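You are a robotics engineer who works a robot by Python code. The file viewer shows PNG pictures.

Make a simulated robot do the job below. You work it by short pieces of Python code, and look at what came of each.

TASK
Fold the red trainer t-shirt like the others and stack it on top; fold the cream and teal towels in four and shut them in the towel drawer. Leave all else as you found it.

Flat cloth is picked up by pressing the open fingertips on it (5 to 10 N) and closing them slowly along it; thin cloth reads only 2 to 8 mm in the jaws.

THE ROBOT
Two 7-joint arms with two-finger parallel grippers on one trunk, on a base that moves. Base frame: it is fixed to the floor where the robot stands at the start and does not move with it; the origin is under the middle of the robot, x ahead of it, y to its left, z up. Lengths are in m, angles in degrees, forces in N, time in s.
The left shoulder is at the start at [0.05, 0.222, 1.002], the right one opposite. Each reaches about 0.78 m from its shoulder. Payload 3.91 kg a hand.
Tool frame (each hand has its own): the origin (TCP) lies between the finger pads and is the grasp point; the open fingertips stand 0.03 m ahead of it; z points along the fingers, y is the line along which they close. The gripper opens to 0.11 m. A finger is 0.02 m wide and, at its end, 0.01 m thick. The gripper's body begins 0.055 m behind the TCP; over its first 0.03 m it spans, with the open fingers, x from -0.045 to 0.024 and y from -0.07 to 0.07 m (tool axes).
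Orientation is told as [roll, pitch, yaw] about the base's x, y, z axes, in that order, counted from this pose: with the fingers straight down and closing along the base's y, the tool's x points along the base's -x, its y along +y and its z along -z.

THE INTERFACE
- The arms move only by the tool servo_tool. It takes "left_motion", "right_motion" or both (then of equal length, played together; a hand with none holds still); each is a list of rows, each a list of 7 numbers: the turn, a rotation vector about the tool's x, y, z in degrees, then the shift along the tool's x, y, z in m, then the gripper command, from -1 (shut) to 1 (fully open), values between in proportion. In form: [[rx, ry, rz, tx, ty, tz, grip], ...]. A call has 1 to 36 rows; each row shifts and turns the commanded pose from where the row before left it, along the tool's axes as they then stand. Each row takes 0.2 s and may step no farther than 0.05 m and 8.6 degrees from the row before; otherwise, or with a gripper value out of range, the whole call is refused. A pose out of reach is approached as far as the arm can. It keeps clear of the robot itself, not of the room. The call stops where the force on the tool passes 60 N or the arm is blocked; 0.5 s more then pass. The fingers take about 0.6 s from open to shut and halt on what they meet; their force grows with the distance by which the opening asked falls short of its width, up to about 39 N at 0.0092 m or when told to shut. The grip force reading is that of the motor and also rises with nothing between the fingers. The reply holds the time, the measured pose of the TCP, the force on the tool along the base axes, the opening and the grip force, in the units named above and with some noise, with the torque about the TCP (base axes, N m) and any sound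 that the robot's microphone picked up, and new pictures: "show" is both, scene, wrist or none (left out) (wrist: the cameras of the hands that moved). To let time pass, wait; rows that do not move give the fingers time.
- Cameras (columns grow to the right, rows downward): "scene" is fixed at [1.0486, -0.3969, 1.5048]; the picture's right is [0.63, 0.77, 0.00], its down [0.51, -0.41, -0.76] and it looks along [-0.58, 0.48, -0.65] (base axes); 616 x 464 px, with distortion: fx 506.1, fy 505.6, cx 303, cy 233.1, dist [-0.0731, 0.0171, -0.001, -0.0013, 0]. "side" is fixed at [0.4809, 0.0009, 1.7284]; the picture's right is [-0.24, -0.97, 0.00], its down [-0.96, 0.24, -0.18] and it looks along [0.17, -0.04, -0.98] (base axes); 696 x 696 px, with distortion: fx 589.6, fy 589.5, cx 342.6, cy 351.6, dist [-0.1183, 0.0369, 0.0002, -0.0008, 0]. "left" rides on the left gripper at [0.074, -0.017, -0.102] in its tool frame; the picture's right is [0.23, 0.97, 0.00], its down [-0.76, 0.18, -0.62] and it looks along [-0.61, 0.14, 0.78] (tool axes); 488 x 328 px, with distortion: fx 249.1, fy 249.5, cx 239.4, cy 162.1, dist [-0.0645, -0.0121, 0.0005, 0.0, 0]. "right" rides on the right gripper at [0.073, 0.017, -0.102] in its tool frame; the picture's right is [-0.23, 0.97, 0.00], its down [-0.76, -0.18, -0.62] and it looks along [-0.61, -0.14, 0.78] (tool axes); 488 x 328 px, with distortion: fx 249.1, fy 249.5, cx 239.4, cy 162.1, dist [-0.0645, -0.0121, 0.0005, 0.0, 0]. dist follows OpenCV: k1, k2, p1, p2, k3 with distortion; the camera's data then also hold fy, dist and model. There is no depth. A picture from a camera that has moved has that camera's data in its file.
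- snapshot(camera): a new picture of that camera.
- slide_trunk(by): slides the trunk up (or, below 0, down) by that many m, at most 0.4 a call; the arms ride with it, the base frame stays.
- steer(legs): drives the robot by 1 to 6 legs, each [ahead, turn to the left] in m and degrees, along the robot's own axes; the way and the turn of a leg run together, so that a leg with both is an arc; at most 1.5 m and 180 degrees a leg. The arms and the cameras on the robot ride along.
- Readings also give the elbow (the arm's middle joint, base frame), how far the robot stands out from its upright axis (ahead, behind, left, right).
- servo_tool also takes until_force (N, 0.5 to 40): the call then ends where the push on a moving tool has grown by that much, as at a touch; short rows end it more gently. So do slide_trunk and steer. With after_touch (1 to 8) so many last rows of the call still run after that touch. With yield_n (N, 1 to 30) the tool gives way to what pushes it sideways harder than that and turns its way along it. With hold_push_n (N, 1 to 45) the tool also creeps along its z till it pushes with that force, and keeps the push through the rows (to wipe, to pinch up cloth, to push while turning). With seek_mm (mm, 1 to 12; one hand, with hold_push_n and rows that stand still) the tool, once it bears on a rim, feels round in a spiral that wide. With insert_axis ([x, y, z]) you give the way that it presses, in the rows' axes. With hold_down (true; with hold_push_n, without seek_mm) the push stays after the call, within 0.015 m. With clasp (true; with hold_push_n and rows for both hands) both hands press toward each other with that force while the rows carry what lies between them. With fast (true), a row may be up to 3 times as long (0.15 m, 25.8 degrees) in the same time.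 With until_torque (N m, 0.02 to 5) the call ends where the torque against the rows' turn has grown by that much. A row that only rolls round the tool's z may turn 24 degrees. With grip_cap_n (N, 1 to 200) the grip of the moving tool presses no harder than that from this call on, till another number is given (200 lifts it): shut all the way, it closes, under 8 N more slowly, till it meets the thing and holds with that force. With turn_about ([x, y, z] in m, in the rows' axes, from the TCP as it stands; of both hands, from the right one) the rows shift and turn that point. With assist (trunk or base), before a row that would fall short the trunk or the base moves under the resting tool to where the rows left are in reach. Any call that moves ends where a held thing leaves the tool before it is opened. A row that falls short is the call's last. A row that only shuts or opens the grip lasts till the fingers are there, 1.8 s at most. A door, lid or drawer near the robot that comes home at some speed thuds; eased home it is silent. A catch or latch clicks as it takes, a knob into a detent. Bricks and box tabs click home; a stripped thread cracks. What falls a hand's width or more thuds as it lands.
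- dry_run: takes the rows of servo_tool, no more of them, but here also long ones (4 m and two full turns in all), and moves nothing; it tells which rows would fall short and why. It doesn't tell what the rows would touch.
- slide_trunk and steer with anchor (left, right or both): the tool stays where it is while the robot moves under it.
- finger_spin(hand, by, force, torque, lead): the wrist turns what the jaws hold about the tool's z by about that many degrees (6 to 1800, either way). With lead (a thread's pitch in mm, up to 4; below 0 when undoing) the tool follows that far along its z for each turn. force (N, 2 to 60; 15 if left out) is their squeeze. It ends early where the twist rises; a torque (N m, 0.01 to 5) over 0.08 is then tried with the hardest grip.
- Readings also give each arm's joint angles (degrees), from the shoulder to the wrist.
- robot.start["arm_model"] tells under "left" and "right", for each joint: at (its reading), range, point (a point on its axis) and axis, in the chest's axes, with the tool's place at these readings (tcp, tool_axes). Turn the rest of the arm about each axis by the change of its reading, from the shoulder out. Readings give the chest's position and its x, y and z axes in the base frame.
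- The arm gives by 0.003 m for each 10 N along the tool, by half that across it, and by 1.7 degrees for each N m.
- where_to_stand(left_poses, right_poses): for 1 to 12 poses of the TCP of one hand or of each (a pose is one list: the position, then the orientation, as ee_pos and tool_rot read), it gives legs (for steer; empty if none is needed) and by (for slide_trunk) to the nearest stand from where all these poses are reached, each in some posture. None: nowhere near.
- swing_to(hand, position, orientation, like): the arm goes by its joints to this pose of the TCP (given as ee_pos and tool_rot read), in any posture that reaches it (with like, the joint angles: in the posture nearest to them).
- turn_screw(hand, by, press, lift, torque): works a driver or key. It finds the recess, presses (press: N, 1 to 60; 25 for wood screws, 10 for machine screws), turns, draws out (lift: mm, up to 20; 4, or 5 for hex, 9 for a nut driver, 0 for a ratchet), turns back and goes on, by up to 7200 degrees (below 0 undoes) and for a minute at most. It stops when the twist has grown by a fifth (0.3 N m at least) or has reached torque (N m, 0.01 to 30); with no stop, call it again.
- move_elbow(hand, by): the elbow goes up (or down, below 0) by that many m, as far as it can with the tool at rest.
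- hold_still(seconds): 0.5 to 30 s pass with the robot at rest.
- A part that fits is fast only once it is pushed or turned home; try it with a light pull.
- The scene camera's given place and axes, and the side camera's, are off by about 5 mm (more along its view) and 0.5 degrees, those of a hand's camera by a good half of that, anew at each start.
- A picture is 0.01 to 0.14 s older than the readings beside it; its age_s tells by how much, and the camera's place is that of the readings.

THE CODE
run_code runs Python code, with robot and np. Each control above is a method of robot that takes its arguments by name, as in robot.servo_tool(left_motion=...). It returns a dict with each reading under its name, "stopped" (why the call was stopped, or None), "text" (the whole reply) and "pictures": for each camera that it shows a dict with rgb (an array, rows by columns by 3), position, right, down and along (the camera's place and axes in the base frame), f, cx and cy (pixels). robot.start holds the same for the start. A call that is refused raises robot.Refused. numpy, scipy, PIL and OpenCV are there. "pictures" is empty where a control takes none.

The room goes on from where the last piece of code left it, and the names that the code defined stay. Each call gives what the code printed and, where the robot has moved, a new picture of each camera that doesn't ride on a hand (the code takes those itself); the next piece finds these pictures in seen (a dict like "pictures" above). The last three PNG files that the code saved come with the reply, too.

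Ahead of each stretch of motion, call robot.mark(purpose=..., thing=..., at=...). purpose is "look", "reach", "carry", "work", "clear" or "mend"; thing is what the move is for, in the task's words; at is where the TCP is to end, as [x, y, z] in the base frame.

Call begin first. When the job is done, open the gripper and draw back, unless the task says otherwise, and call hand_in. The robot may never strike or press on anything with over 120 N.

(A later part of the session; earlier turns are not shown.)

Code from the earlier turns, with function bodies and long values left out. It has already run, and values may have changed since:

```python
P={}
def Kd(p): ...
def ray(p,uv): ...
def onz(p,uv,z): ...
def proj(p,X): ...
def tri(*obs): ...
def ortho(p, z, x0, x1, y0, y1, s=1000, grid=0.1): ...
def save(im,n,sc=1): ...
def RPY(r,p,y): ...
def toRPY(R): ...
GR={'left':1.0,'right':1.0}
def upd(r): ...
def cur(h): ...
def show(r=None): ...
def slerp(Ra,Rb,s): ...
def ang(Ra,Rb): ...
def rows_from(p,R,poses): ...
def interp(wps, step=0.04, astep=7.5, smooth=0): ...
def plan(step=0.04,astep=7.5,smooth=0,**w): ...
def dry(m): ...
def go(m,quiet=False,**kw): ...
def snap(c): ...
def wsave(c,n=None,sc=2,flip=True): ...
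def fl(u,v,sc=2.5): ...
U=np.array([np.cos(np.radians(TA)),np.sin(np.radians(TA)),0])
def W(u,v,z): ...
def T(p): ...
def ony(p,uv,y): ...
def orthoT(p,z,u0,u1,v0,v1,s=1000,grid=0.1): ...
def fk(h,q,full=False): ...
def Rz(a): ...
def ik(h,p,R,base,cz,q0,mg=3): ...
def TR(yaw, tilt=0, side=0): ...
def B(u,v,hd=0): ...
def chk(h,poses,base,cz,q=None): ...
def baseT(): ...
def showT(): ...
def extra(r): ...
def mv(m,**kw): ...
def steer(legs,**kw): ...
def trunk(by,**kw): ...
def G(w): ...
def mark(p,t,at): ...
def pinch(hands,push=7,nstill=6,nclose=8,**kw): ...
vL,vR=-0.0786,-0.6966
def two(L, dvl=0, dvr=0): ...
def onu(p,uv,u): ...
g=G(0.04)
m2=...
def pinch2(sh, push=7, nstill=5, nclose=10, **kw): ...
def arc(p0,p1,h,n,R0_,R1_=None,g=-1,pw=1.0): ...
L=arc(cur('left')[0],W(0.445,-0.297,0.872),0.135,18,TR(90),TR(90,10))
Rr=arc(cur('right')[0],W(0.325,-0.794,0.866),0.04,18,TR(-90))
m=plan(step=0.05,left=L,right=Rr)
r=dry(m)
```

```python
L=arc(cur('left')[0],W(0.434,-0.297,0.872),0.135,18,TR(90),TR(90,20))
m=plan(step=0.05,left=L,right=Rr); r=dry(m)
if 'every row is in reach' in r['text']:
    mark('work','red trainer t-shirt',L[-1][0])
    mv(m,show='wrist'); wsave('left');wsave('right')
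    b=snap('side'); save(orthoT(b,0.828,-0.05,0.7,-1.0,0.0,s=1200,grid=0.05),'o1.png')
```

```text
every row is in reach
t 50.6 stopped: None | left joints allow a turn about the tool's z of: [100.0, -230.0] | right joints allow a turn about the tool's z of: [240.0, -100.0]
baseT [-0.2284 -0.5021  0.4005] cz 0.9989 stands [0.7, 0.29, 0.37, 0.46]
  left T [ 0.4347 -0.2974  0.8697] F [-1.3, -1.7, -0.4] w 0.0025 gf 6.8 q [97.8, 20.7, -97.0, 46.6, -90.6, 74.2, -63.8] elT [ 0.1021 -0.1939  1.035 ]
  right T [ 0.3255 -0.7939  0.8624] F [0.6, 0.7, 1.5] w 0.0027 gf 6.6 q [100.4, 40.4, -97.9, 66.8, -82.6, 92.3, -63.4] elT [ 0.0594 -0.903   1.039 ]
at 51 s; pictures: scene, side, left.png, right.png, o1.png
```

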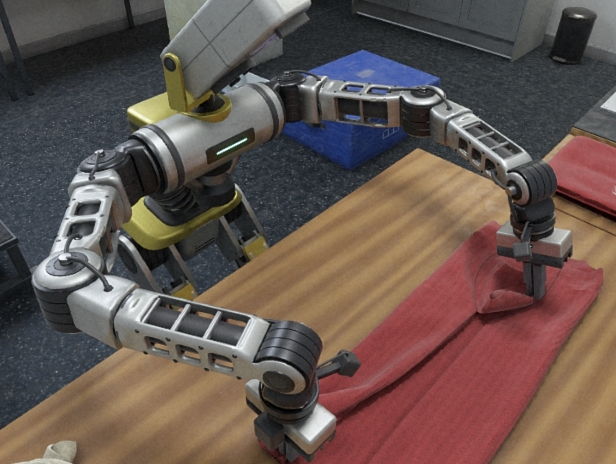

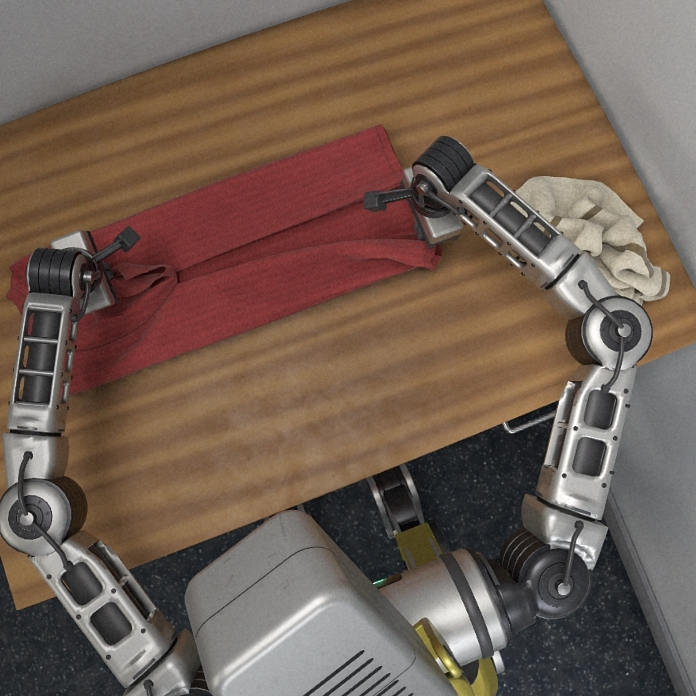

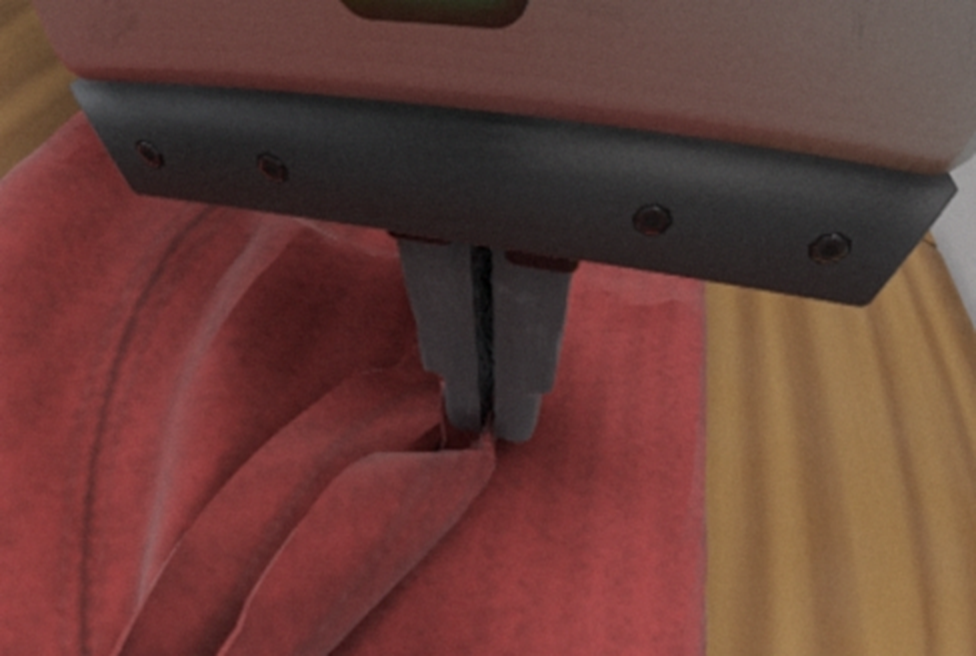

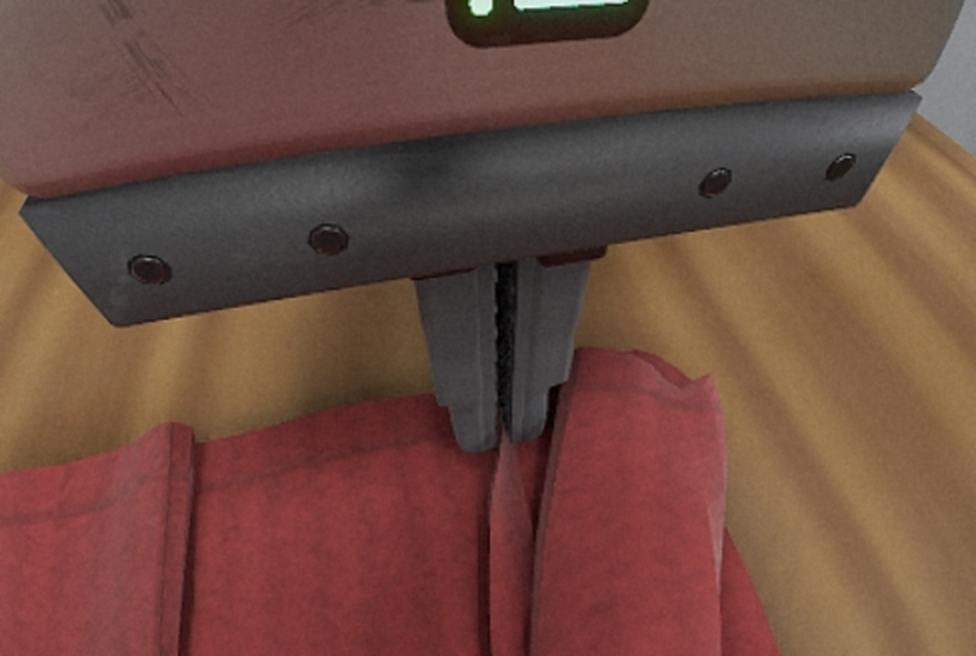

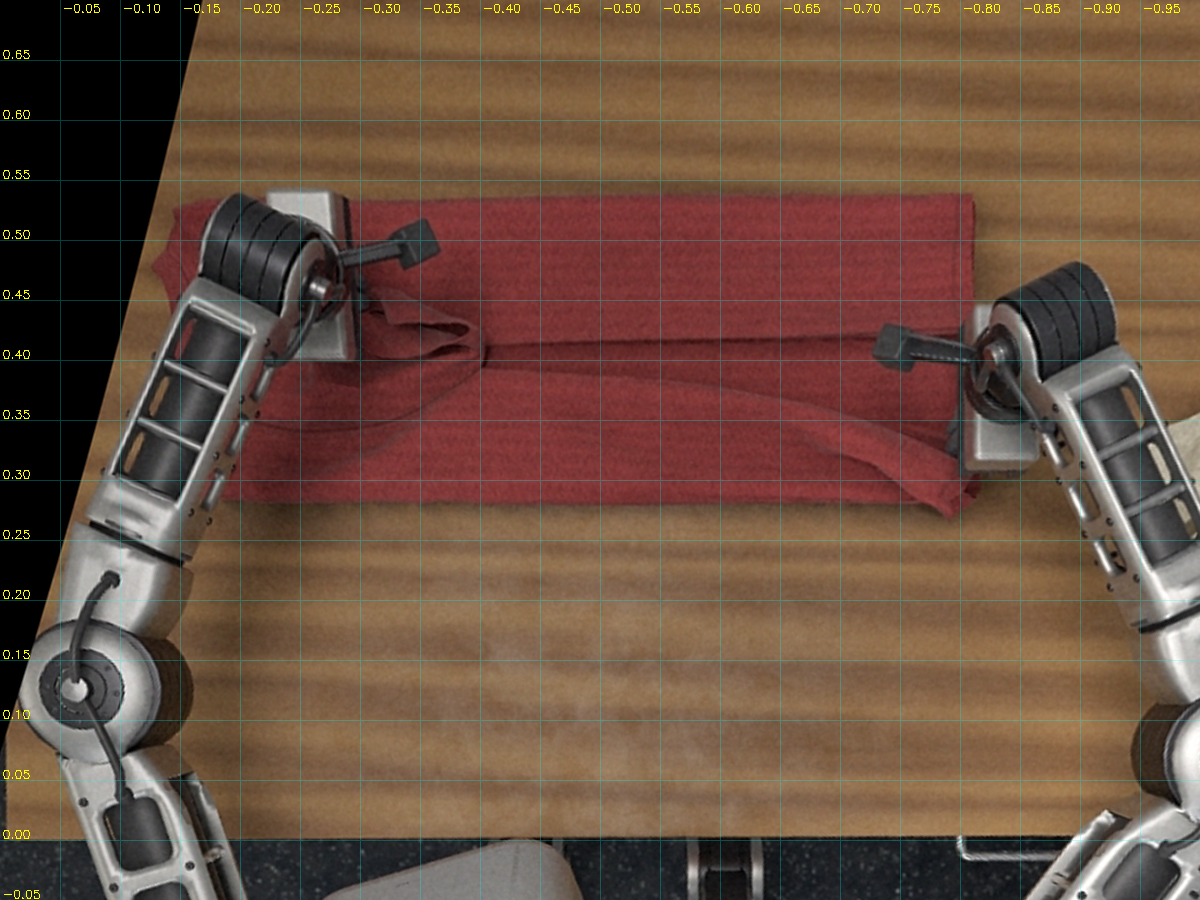

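```python
pl,Rl=cur('left');pr,Rr_=cur('right');Z=np.array([0,0,1.])
g=G(0.04)
m=plan(step=0.04,astep=7,left=[(pl+0.006*U,Rl,G(0.015)),(pl+0.014*U+0.003*Z,Rl,G(0.03)),(pl+0.03*U+0.012*Z,TR(90,26),g),(pl+0.035*U+0.04*Z,TR(90,30),g),(pl+0.02*U+0.08*Z,TR(90,28),g),(W(0.25,-0.19,0.96),TR(90),g)],
 right=[(pr+0.006*U,Rr_,G(0.015)),(pr+0.014*U+0.003*Z,Rr_,G(0.03)),(pr+0.03*U+0.012*Z,Rr_,g),(pr+0.035*U+0.04*Z,Rr_,g),(pr+0.02*U+0.08*Z,Rr_,g),(W(0.24,-0.80,0.96),TR(-90),g)])
r=dry(m)
if 'every row is in reach' in r['text']:
    mark('clear','red trainer t-shirt',W(0.25,-0.19,0.96))
    mv(m,show='wrist'); wsave('left');wsave('right')
    b=snap('side'); save(orthoT(b,0.828,0.1,0.7,-1.0,0.0,s=1400,grid=0.05),'o1.png')
```

```text
every row is in reach
t 53.9 stopped: None | left joints allow a turn about the tool's z of: [110.0, -230.0] | right joints allow a turn about the tool's z of: [230.0, -120.0]
baseT [-0.2284 -0.5021  0.4005] cz 0.9983 stands [0.54, 0.29, 0.51, 0.51]
  left T [ 0.2492 -0.19    0.9597] F [-0.4, -1.1, -0.3] w 0.0395 gf 0.0 q [113.7, 51.8, -96.5, 83.4, -77.1, 103.6, -58.1] elT [ 0.0017 -0.0597  1.077 ]
  right T [ 0.24   -0.8008  0.9597] F [-0.5, 0.8, 0.1] w 0.0397 gf 0.1 q [113.0, 52.9, -94.4, 87.7, -76.4, 104.2, -53.8] elT [ 0.0041 -0.9506  1.073 ]
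at 54 s; pictures: scene, side, left.png, right.png, o1.png
```

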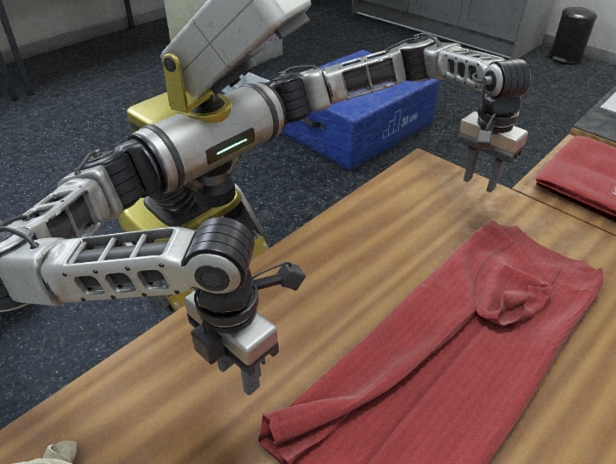

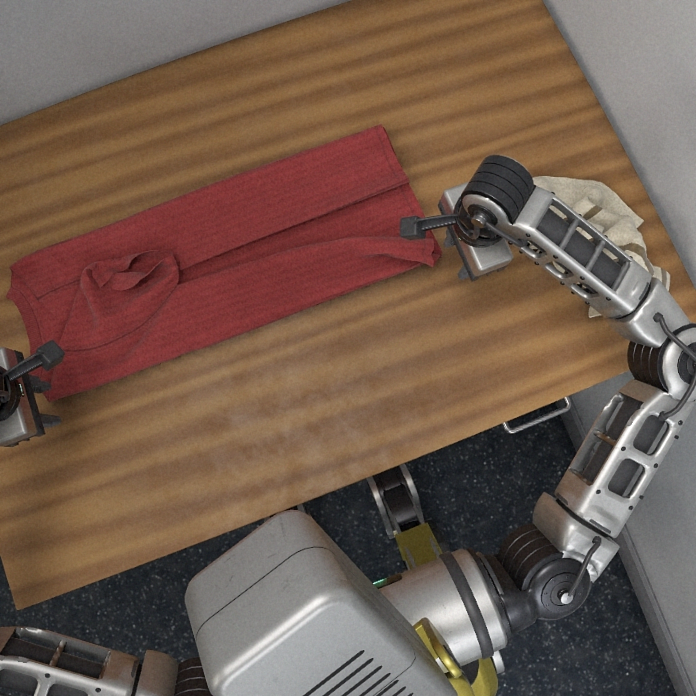

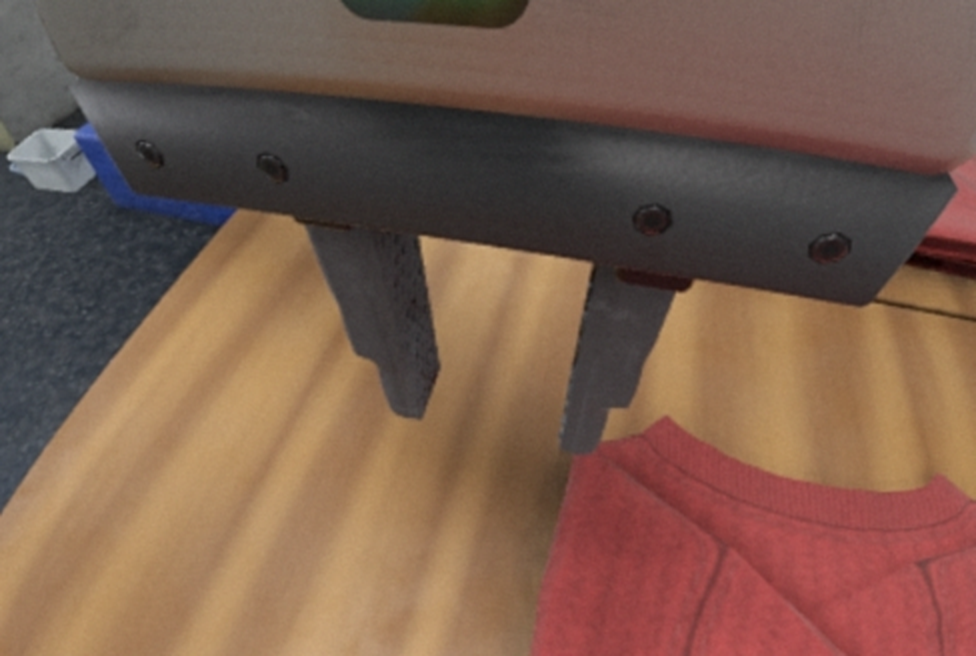

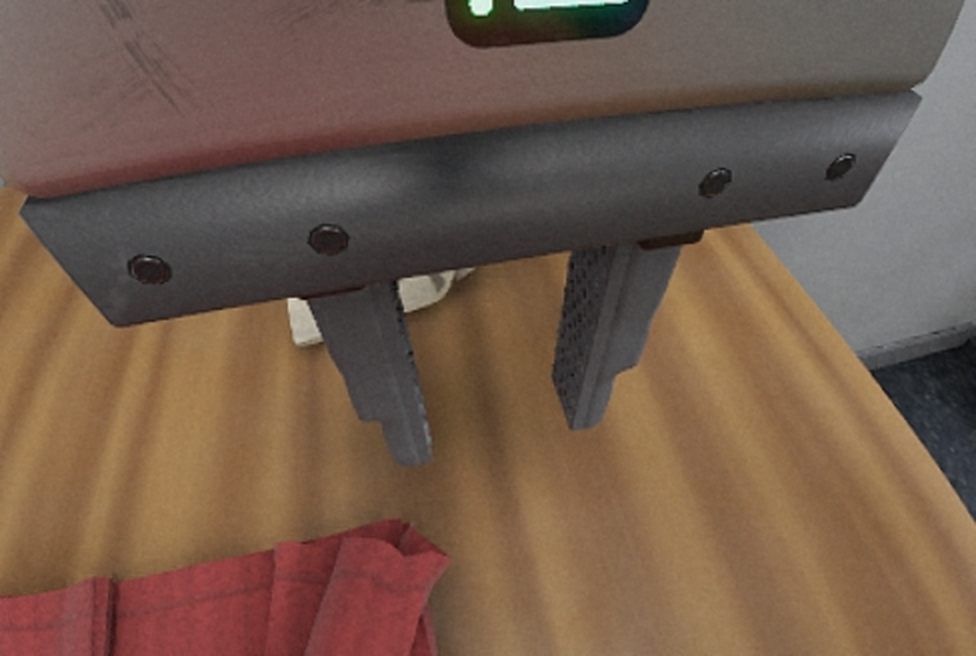

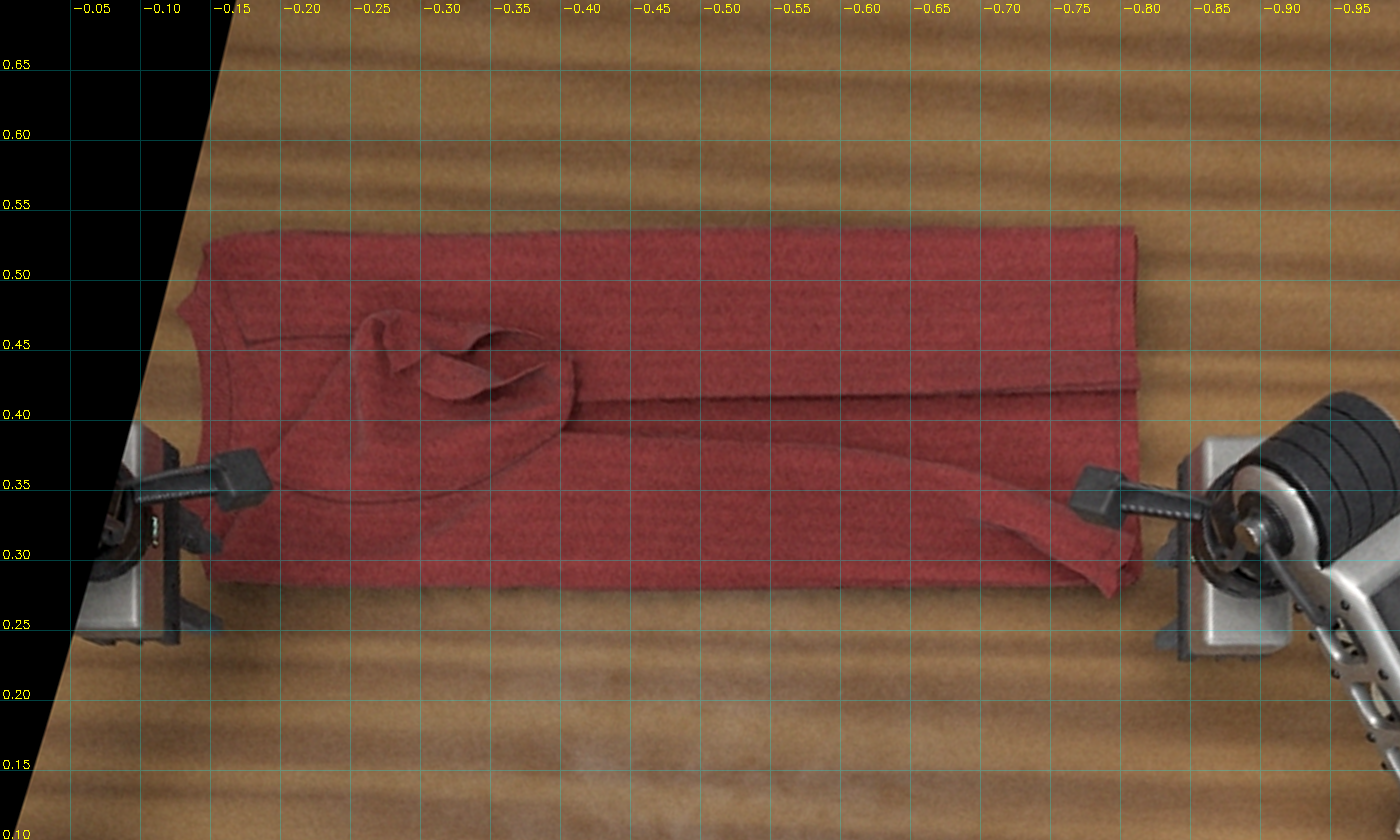

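```python
a=snap('scene');b=snap('side')
def crop(p,u0,v0,u1,v1,n,sc): save(np.ascontiguousarray(p['rgb'][v0:v1,u0:u1]),n,sc)
crop(a,230,370,380,464,'z1.png',7); crop(a,450,240,600,350,'z2.png',7); crop(b,60,230,200,330,'z3.png',7)
X,e=tri((b,(432,267)),(P['right'],fl(449,557,2)));print('hem tip',T(X),e)
X,e=tri((b,(432,267)),(a,(264,415)));print('hem tip',T(X),e)
X,e=tri((b,(440,251)),(P['right'],fl(407,520,2)));print('hem fold',T(X),e)
```

```text
hem tip [ 0.2629 -0.7797  0.8644] [0.0016, 0.0016]
hem tip [ 0.2671 -0.7867  0.8462] [0.0006, 0.0006]
hem fold [ 0.2762 -0.7938  0.8817] [0.0042, 0.0042]
at 54 s; pictures: z1.png, z2.png, z3.png
```

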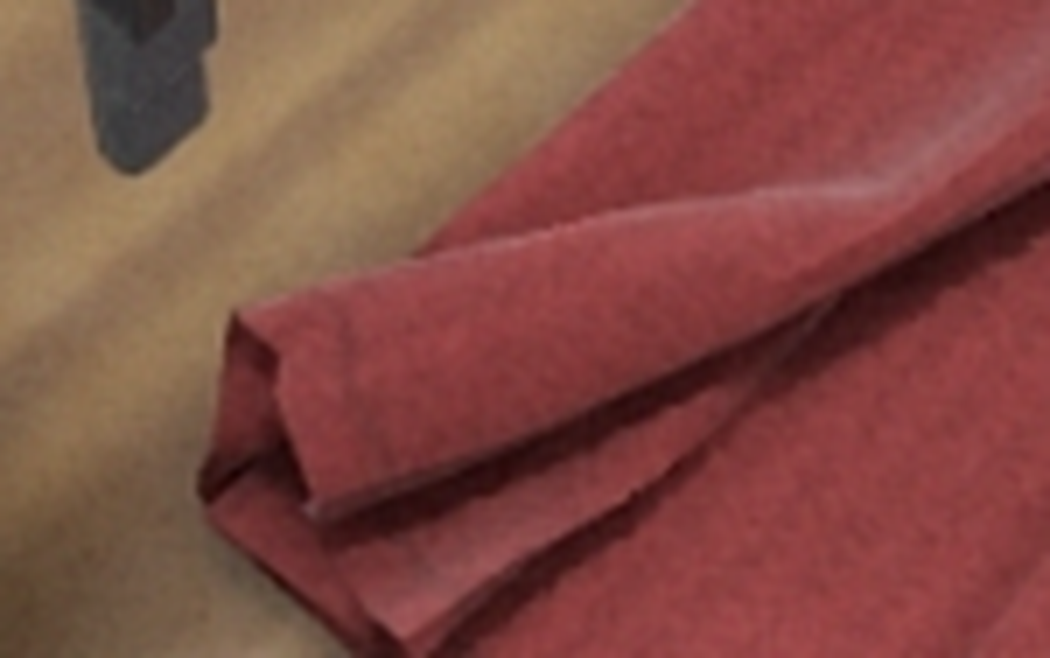

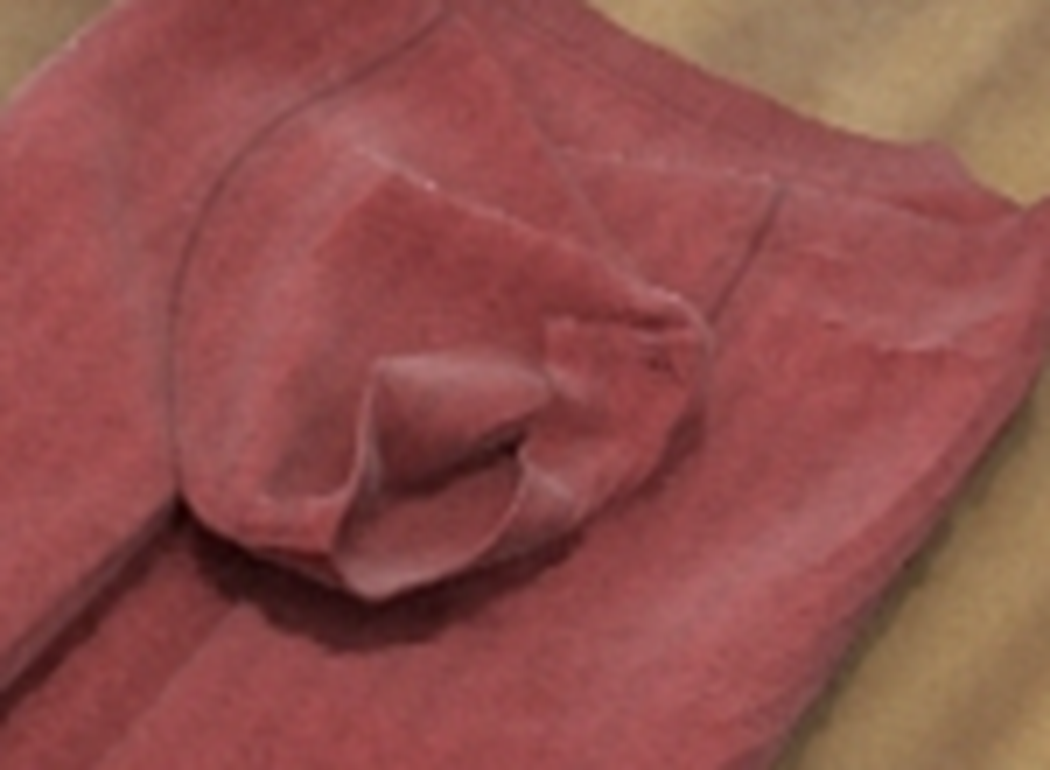

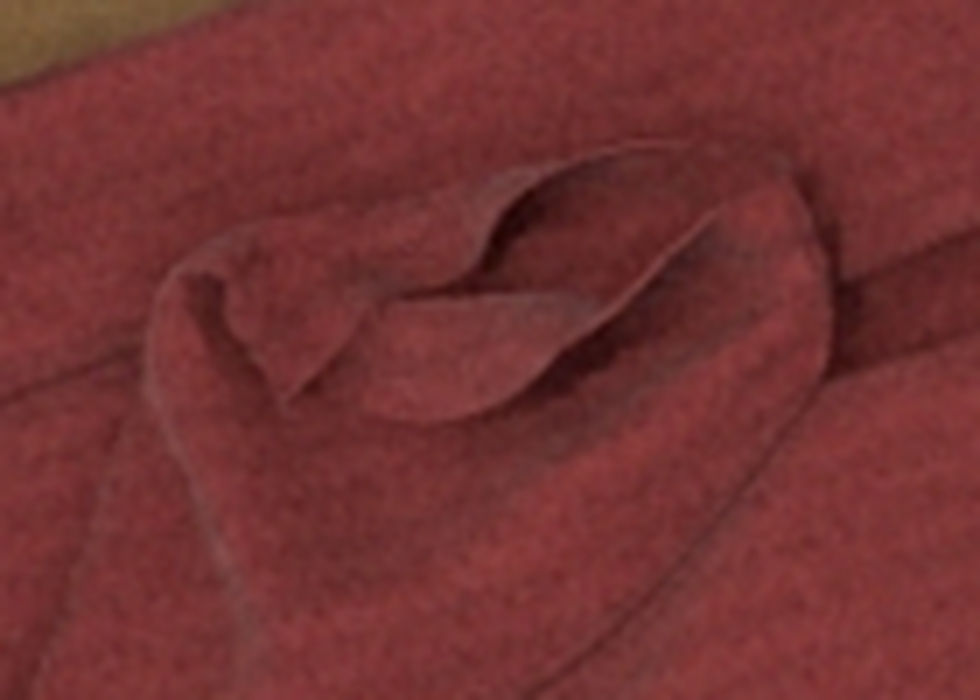

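```python
for n,s,d in[('armpit',(475.7,310.7),(178.3,283.6)),('cuff tip',(528.3,285.7),(101.1,287.9)),('cuff top',(504,291.5),(121,290)),('shoulder seam',(561.5,266.5),(37.5,296)),('cuff far',(503,325),(160,250))]:
    X,e=tri((a,s),(b,d));print(n,T(X),e)
def tipT(u,v,zt,R):
    # TCP pose for which the lowest point of the fingertips is at height zt, tips centred over (u,v)
    low=0.01*abs(R[2,0]); return W(u,v,zt+low)-0.03*R[:,2]
RL=TR(0,25); RL2=TR(0,38); RR=TR(-90)
gl=G(0.03)
left=[(tipT(0.375,-0.305,0.875,RL),RL,gl),(tipT(0.39,-0.305,0.842,RL),RL,gl),(tipT(0.46,-0.305,0.84,RL),RL,gl),(tipT(0.525,-0.30,0.838,RL2),RL2,gl),(tipT(0.53,-0.30,0.88,RL2),RL2,gl)]
right=[(tipT(0.235,-0.785,0.87,RR),RR,-1),(tipT(0.245,-0.785,0.836,RR),RR,-1),(tipT(0.32,-0.785,0.834,RR),RR,-1),(tipT(0.385,-0.785,0.833,TR(-90,10)),TR(-90,10),-1),(tipT(0.39,-0.785,0.88,TR(-90,10)),TR(-90,10),-1)]
m=plan(step=0.03,astep=8,left=left,right=right); print(len(m['left_motion'])); dry(m)
```

```text
armpit [ 0.3867 -0.4046  0.8431] [0.0002, 0.0002]
cuff tip [ 0.4271 -0.285   0.8417] [0.001, 0.001]
cuff top [ 0.4053 -0.3197  0.8407] [0.007, 0.007]
shoulder seam [ 0.4532 -0.1821  0.8357] [0.0022, 0.0022]
cuff far [ 0.4419 -0.3997  0.8492] [0.0069, 0.0069]
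21
every row is in reach
at 54 s; pictures: scene, side
```

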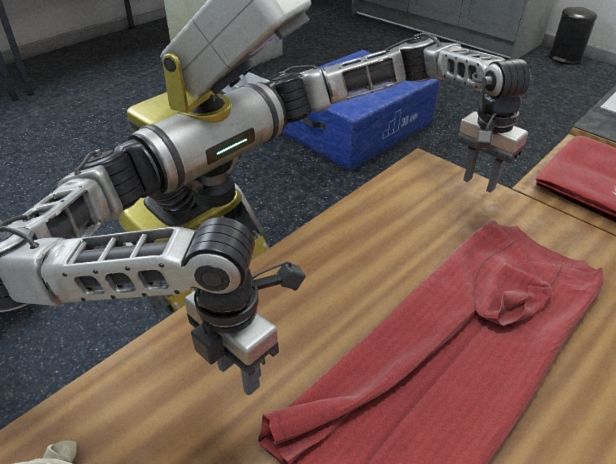

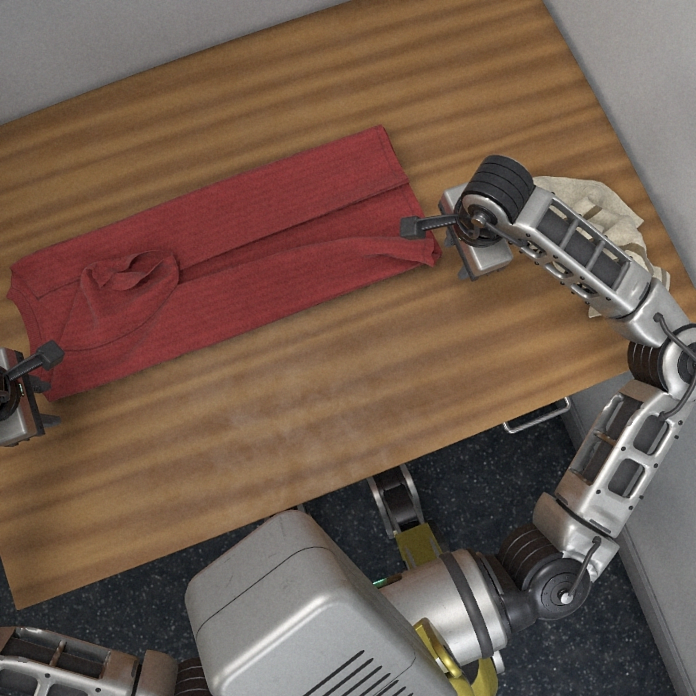

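```python
left=[(tipT(0.37,-0.308,0.875,RL),RL,gl),(tipT(0.385,-0.308,0.838,RL),RL,gl),(tipT(0.46,-0.305,0.837,RL),RL,gl),(tipT(0.52,-0.30,0.836,RL2),RL2,gl),(tipT(0.525,-0.30,0.885,RL2),RL2,gl)]
m=plan(step=0.025,astep=8,left=left,right=right)
mark('mend','red trainer t-shirt',left[-1][0])
mv(m,show='wrist'); wsave('left');wsave('right')
b=snap('side'); save(orthoT(b,0.828,0.1,0.7,-1.0,0.0,s=1400,grid=0.05),'o1.png')
```

```text
t 58.9 stopped: None | left joints allow a turn about the tool's z of: [10.0, -330.0] | right joints allow a turn about the tool's z of: [240.0, -100.0]
baseT [-0.2284 -0.5021  0.4005] cz 0.9987 stands [0.76, 0.29, 0.33, 0.42]
  left T [ 0.5073 -0.2995  0.9139] F [-1.2, -1.6, 0.4] w 0.0296 gf 0.0 q [97.4, 12.8, -93.2, 30.3, -96.9, 59.4, -160.2] elT [ 0.1114 -0.2333  1.035 ]
  right T [ 0.3849 -0.7855  0.9091] F [0.1, 0.8, -0.6] w 0.0 gf 30.6 q [103.8, 32.3, -97.6, 52.8, -84.4, 87.9, -69.4] elT [ 0.0789 -0.8671  1.059 ]
at 59 s; pictures: scene, side, left.png, right.png, o1.png
```

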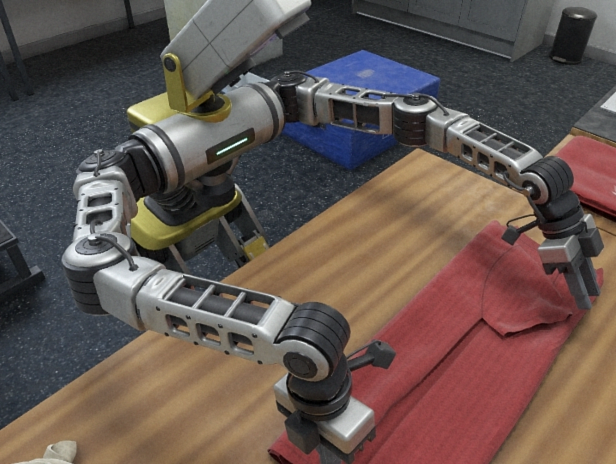

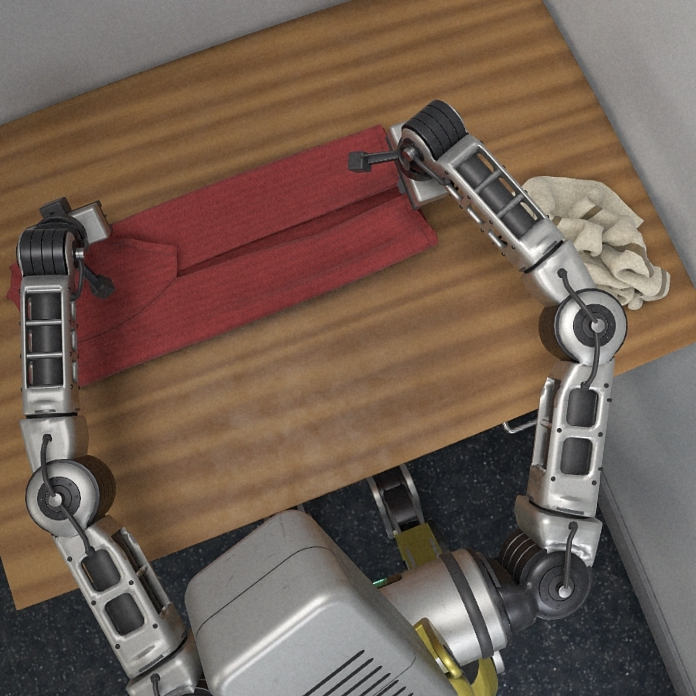

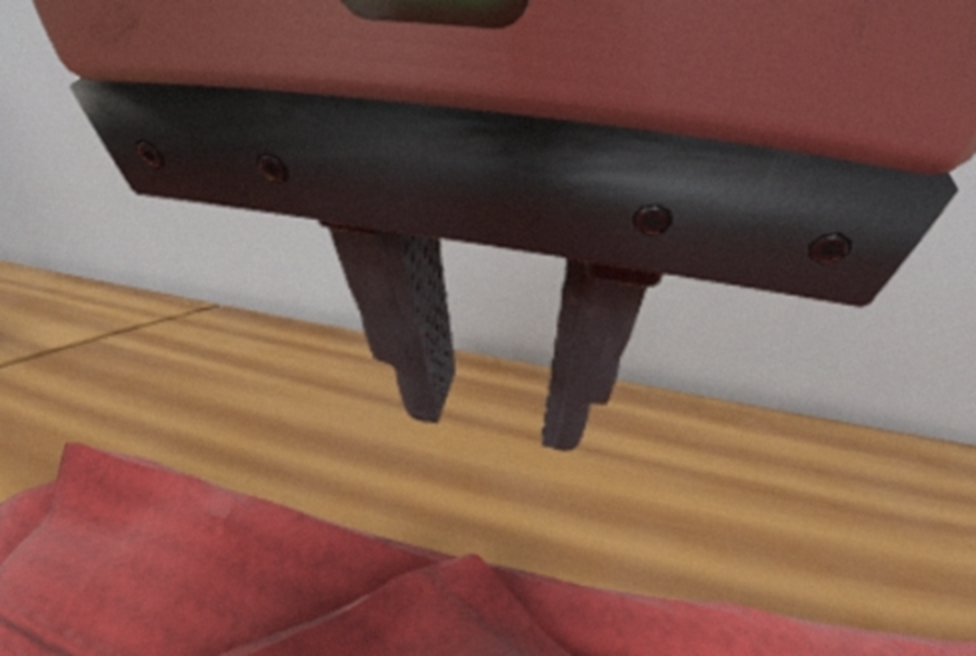

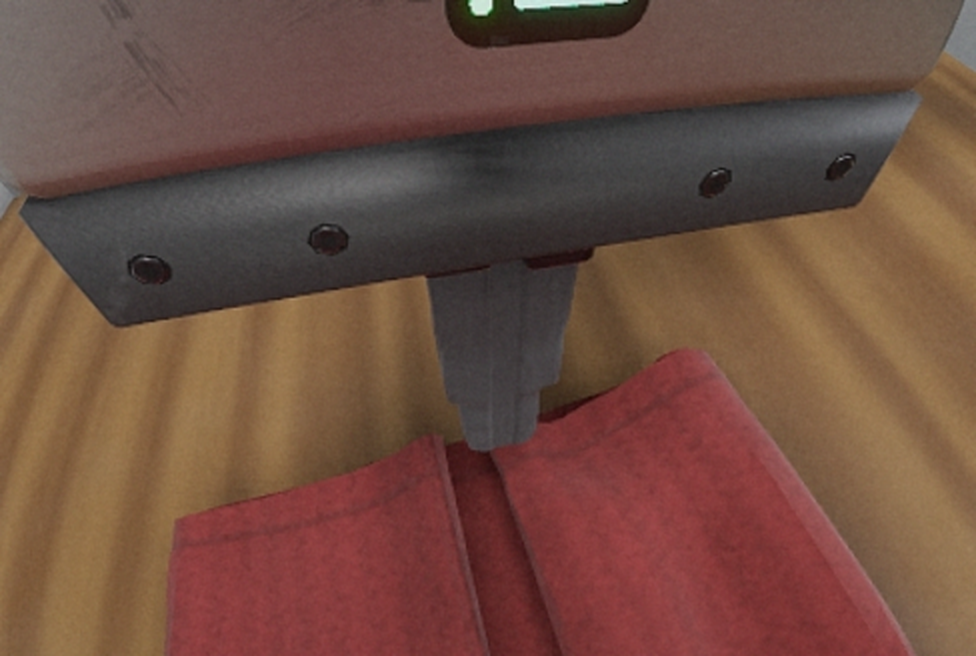

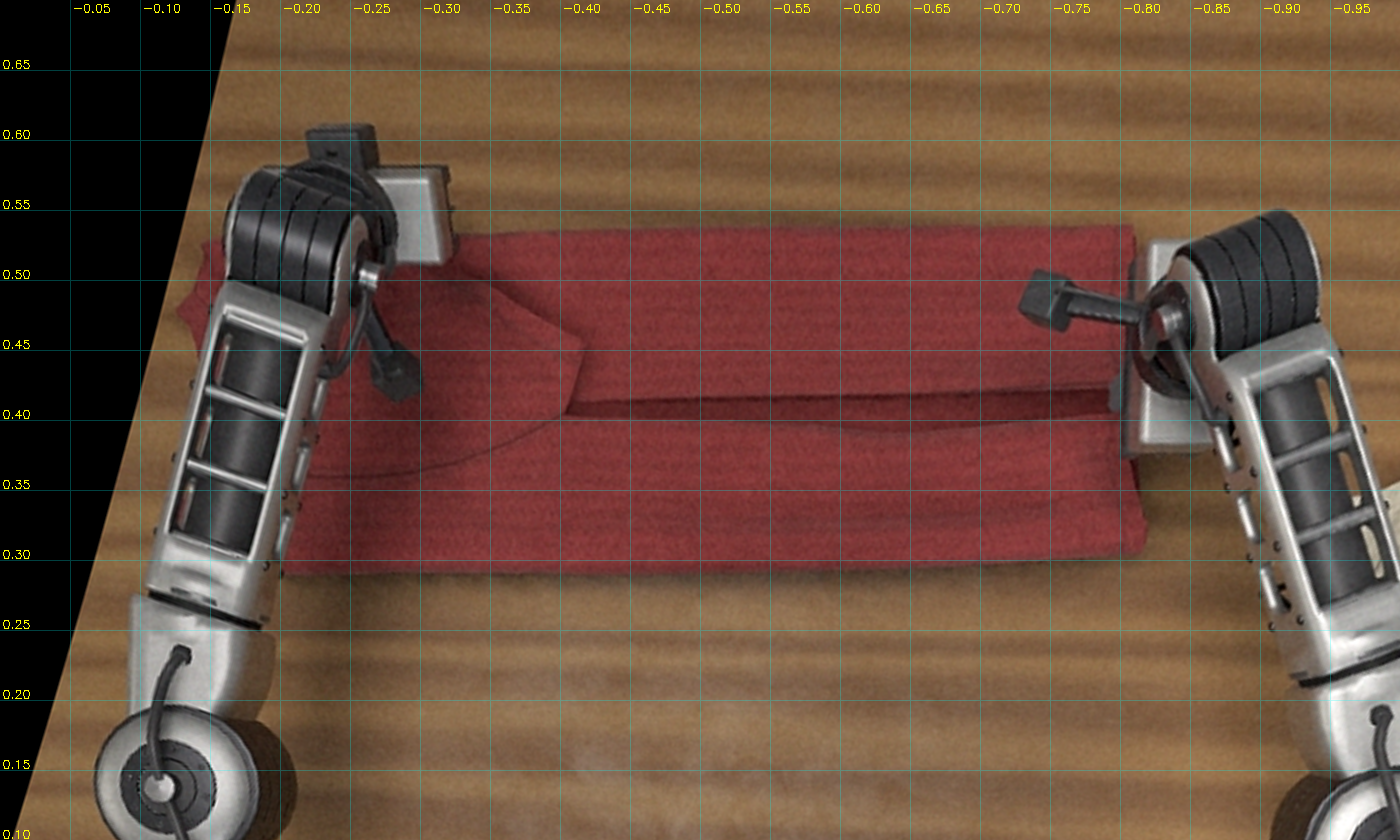

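```python
g=G(0.036)
m=plan(step=0.04,astep=8,smooth=1,left=[(W(0.33,-0.205,0.92),TR(90),g),(W(0.314,-0.195,0.875),TR(90),g)],right=[(W(0.335,-0.783,0.905),TR(-90),g),(W(0.329,-0.783,0.875),TR(-90),g)])
r=dry(m)
if 'every row is in reach' in r['text']:
    mark('reach','red trainer t-shirt',W(0.314,-0.195,0.875))
    mv(m,show='wrist'); wsave('left');wsave('right')
    b=snap('side'); save(orthoT(b,0.828,0.1,0.7,-1.0,0.0,s=1400,grid=0.05),'o1.png')
```

```text
every row is in reach
t 62.3 stopped: None | left joints allow a turn about the tool's z of: [100.0, -240.0] | right joints allow a turn about the tool's z of: [240.0, -100.0]
baseT [-0.2284 -0.5021  0.4005] cz 1.0002 stands [0.61, 0.29, 0.47, 0.46]
  left T [ 0.3138 -0.1953  0.8741] F [-1.8, -0.2, -0.2] w 0.0355 gf 0.0 q [100.3, 43.1, -95.2, 68.7, -83.7, 94.4, -64.9] elT [ 0.0452 -0.0912  1.04  ]
  right T [ 0.3295 -0.782   0.8743] F [0.2, 0.6, 0.7] w 0.0359 gf 0.1 q [101.6, 38.6, -98.1, 65.7, -81.5, 92.8, -62.9] elT [ 0.0634 -0.8954  1.047 ]
at 62 s; pictures: scene, side, left.png, right.png, o1.png
```

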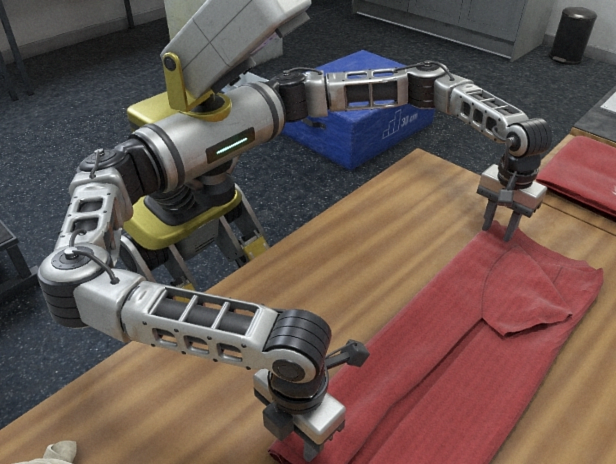

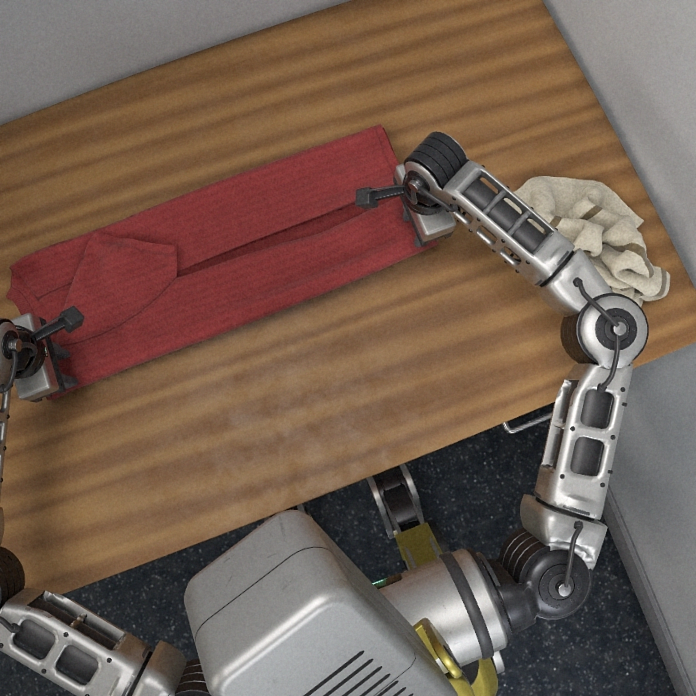

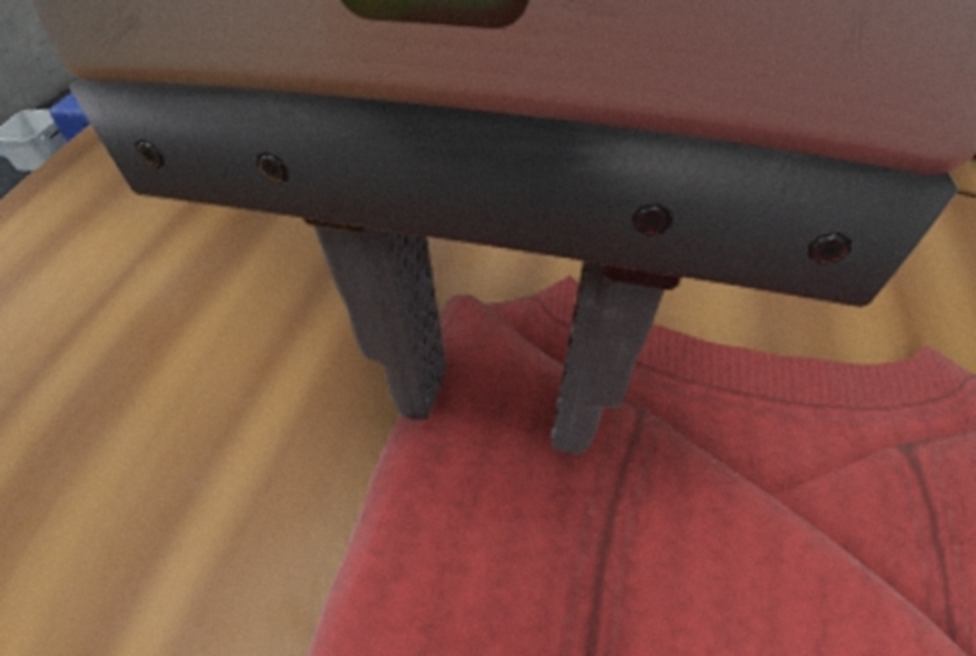

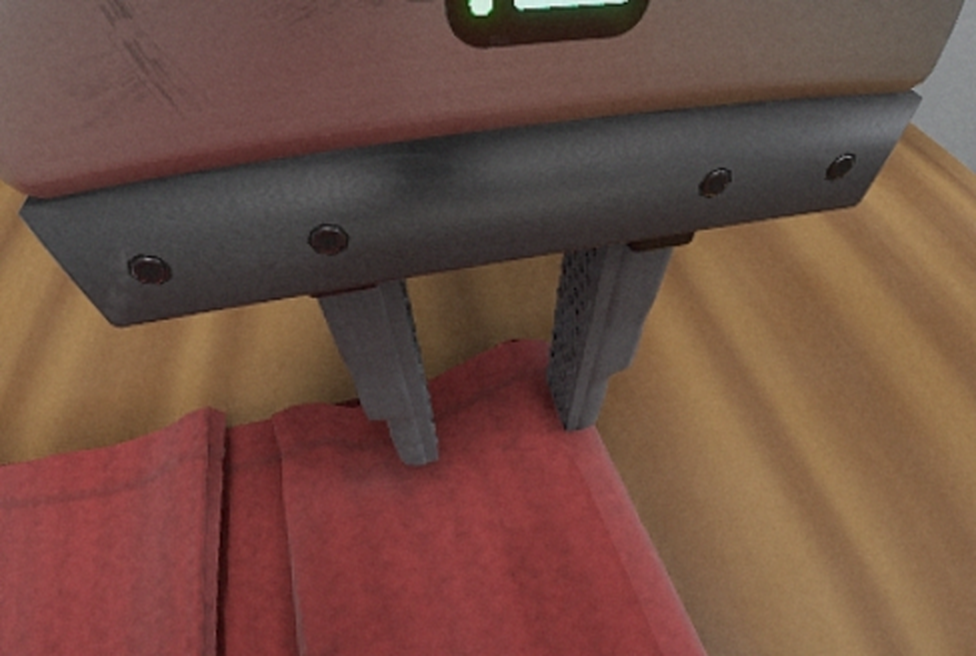

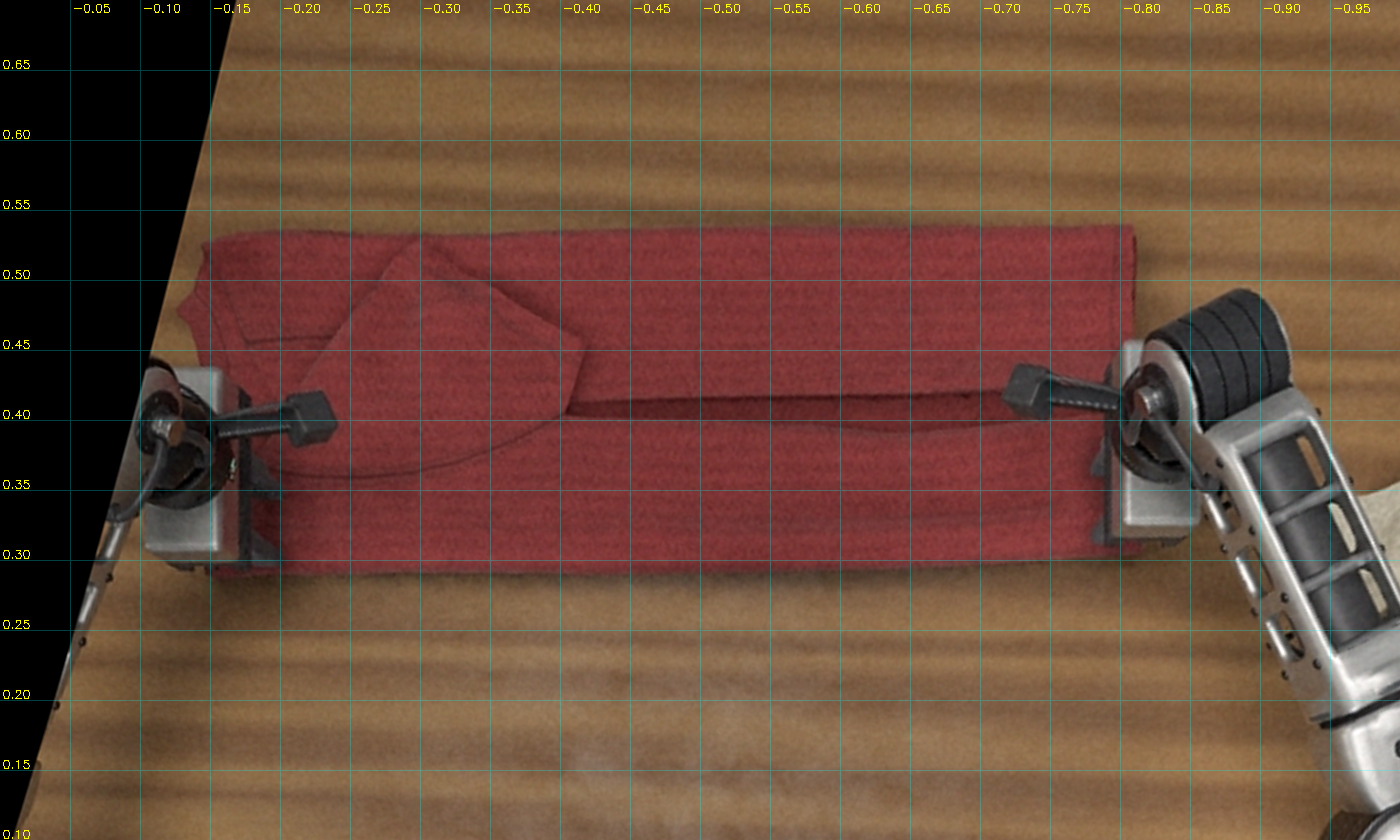

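```python
mark('work','red trainer t-shirt',W(0.30,-0.195,0.855))
pinch2({'left':-0.014*U,'right':-0.014*U},push=6,nstill=9,show='wrist'); wsave('left');wsave('right')
```

```text
t 66.7 stopped: None | left joints allow a turn about the tool's z of: [110.0, -230.0] | right joints allow a turn about the tool's z of: [230.0, -110.0]
baseT [-0.2284 -0.5021  0.4005] cz 1.0002 stands [0.6, 0.29, 0.49, 0.47]
  left T [ 0.3006 -0.1964  0.8552] F [1.7, -0.1, 6.3] w 0.0063 gf 22.3 q [98.6, 46.4, -95.3, 74.9, -84.8, 91.8, -61.9] elT [ 0.0356 -0.0789  1.031 ]
  right T [ 0.3162 -0.7827  0.855 ] F [2.5, 1.2, 5.3] w 0.0044 gf 39.1 q [99.9, 41.9, -98.2, 71.6, -82.4, 90.3, -60.1] elT [ 0.0546 -0.9094  1.038 ]
at 67 s; pictures: scene, side, left.png, right.png
```

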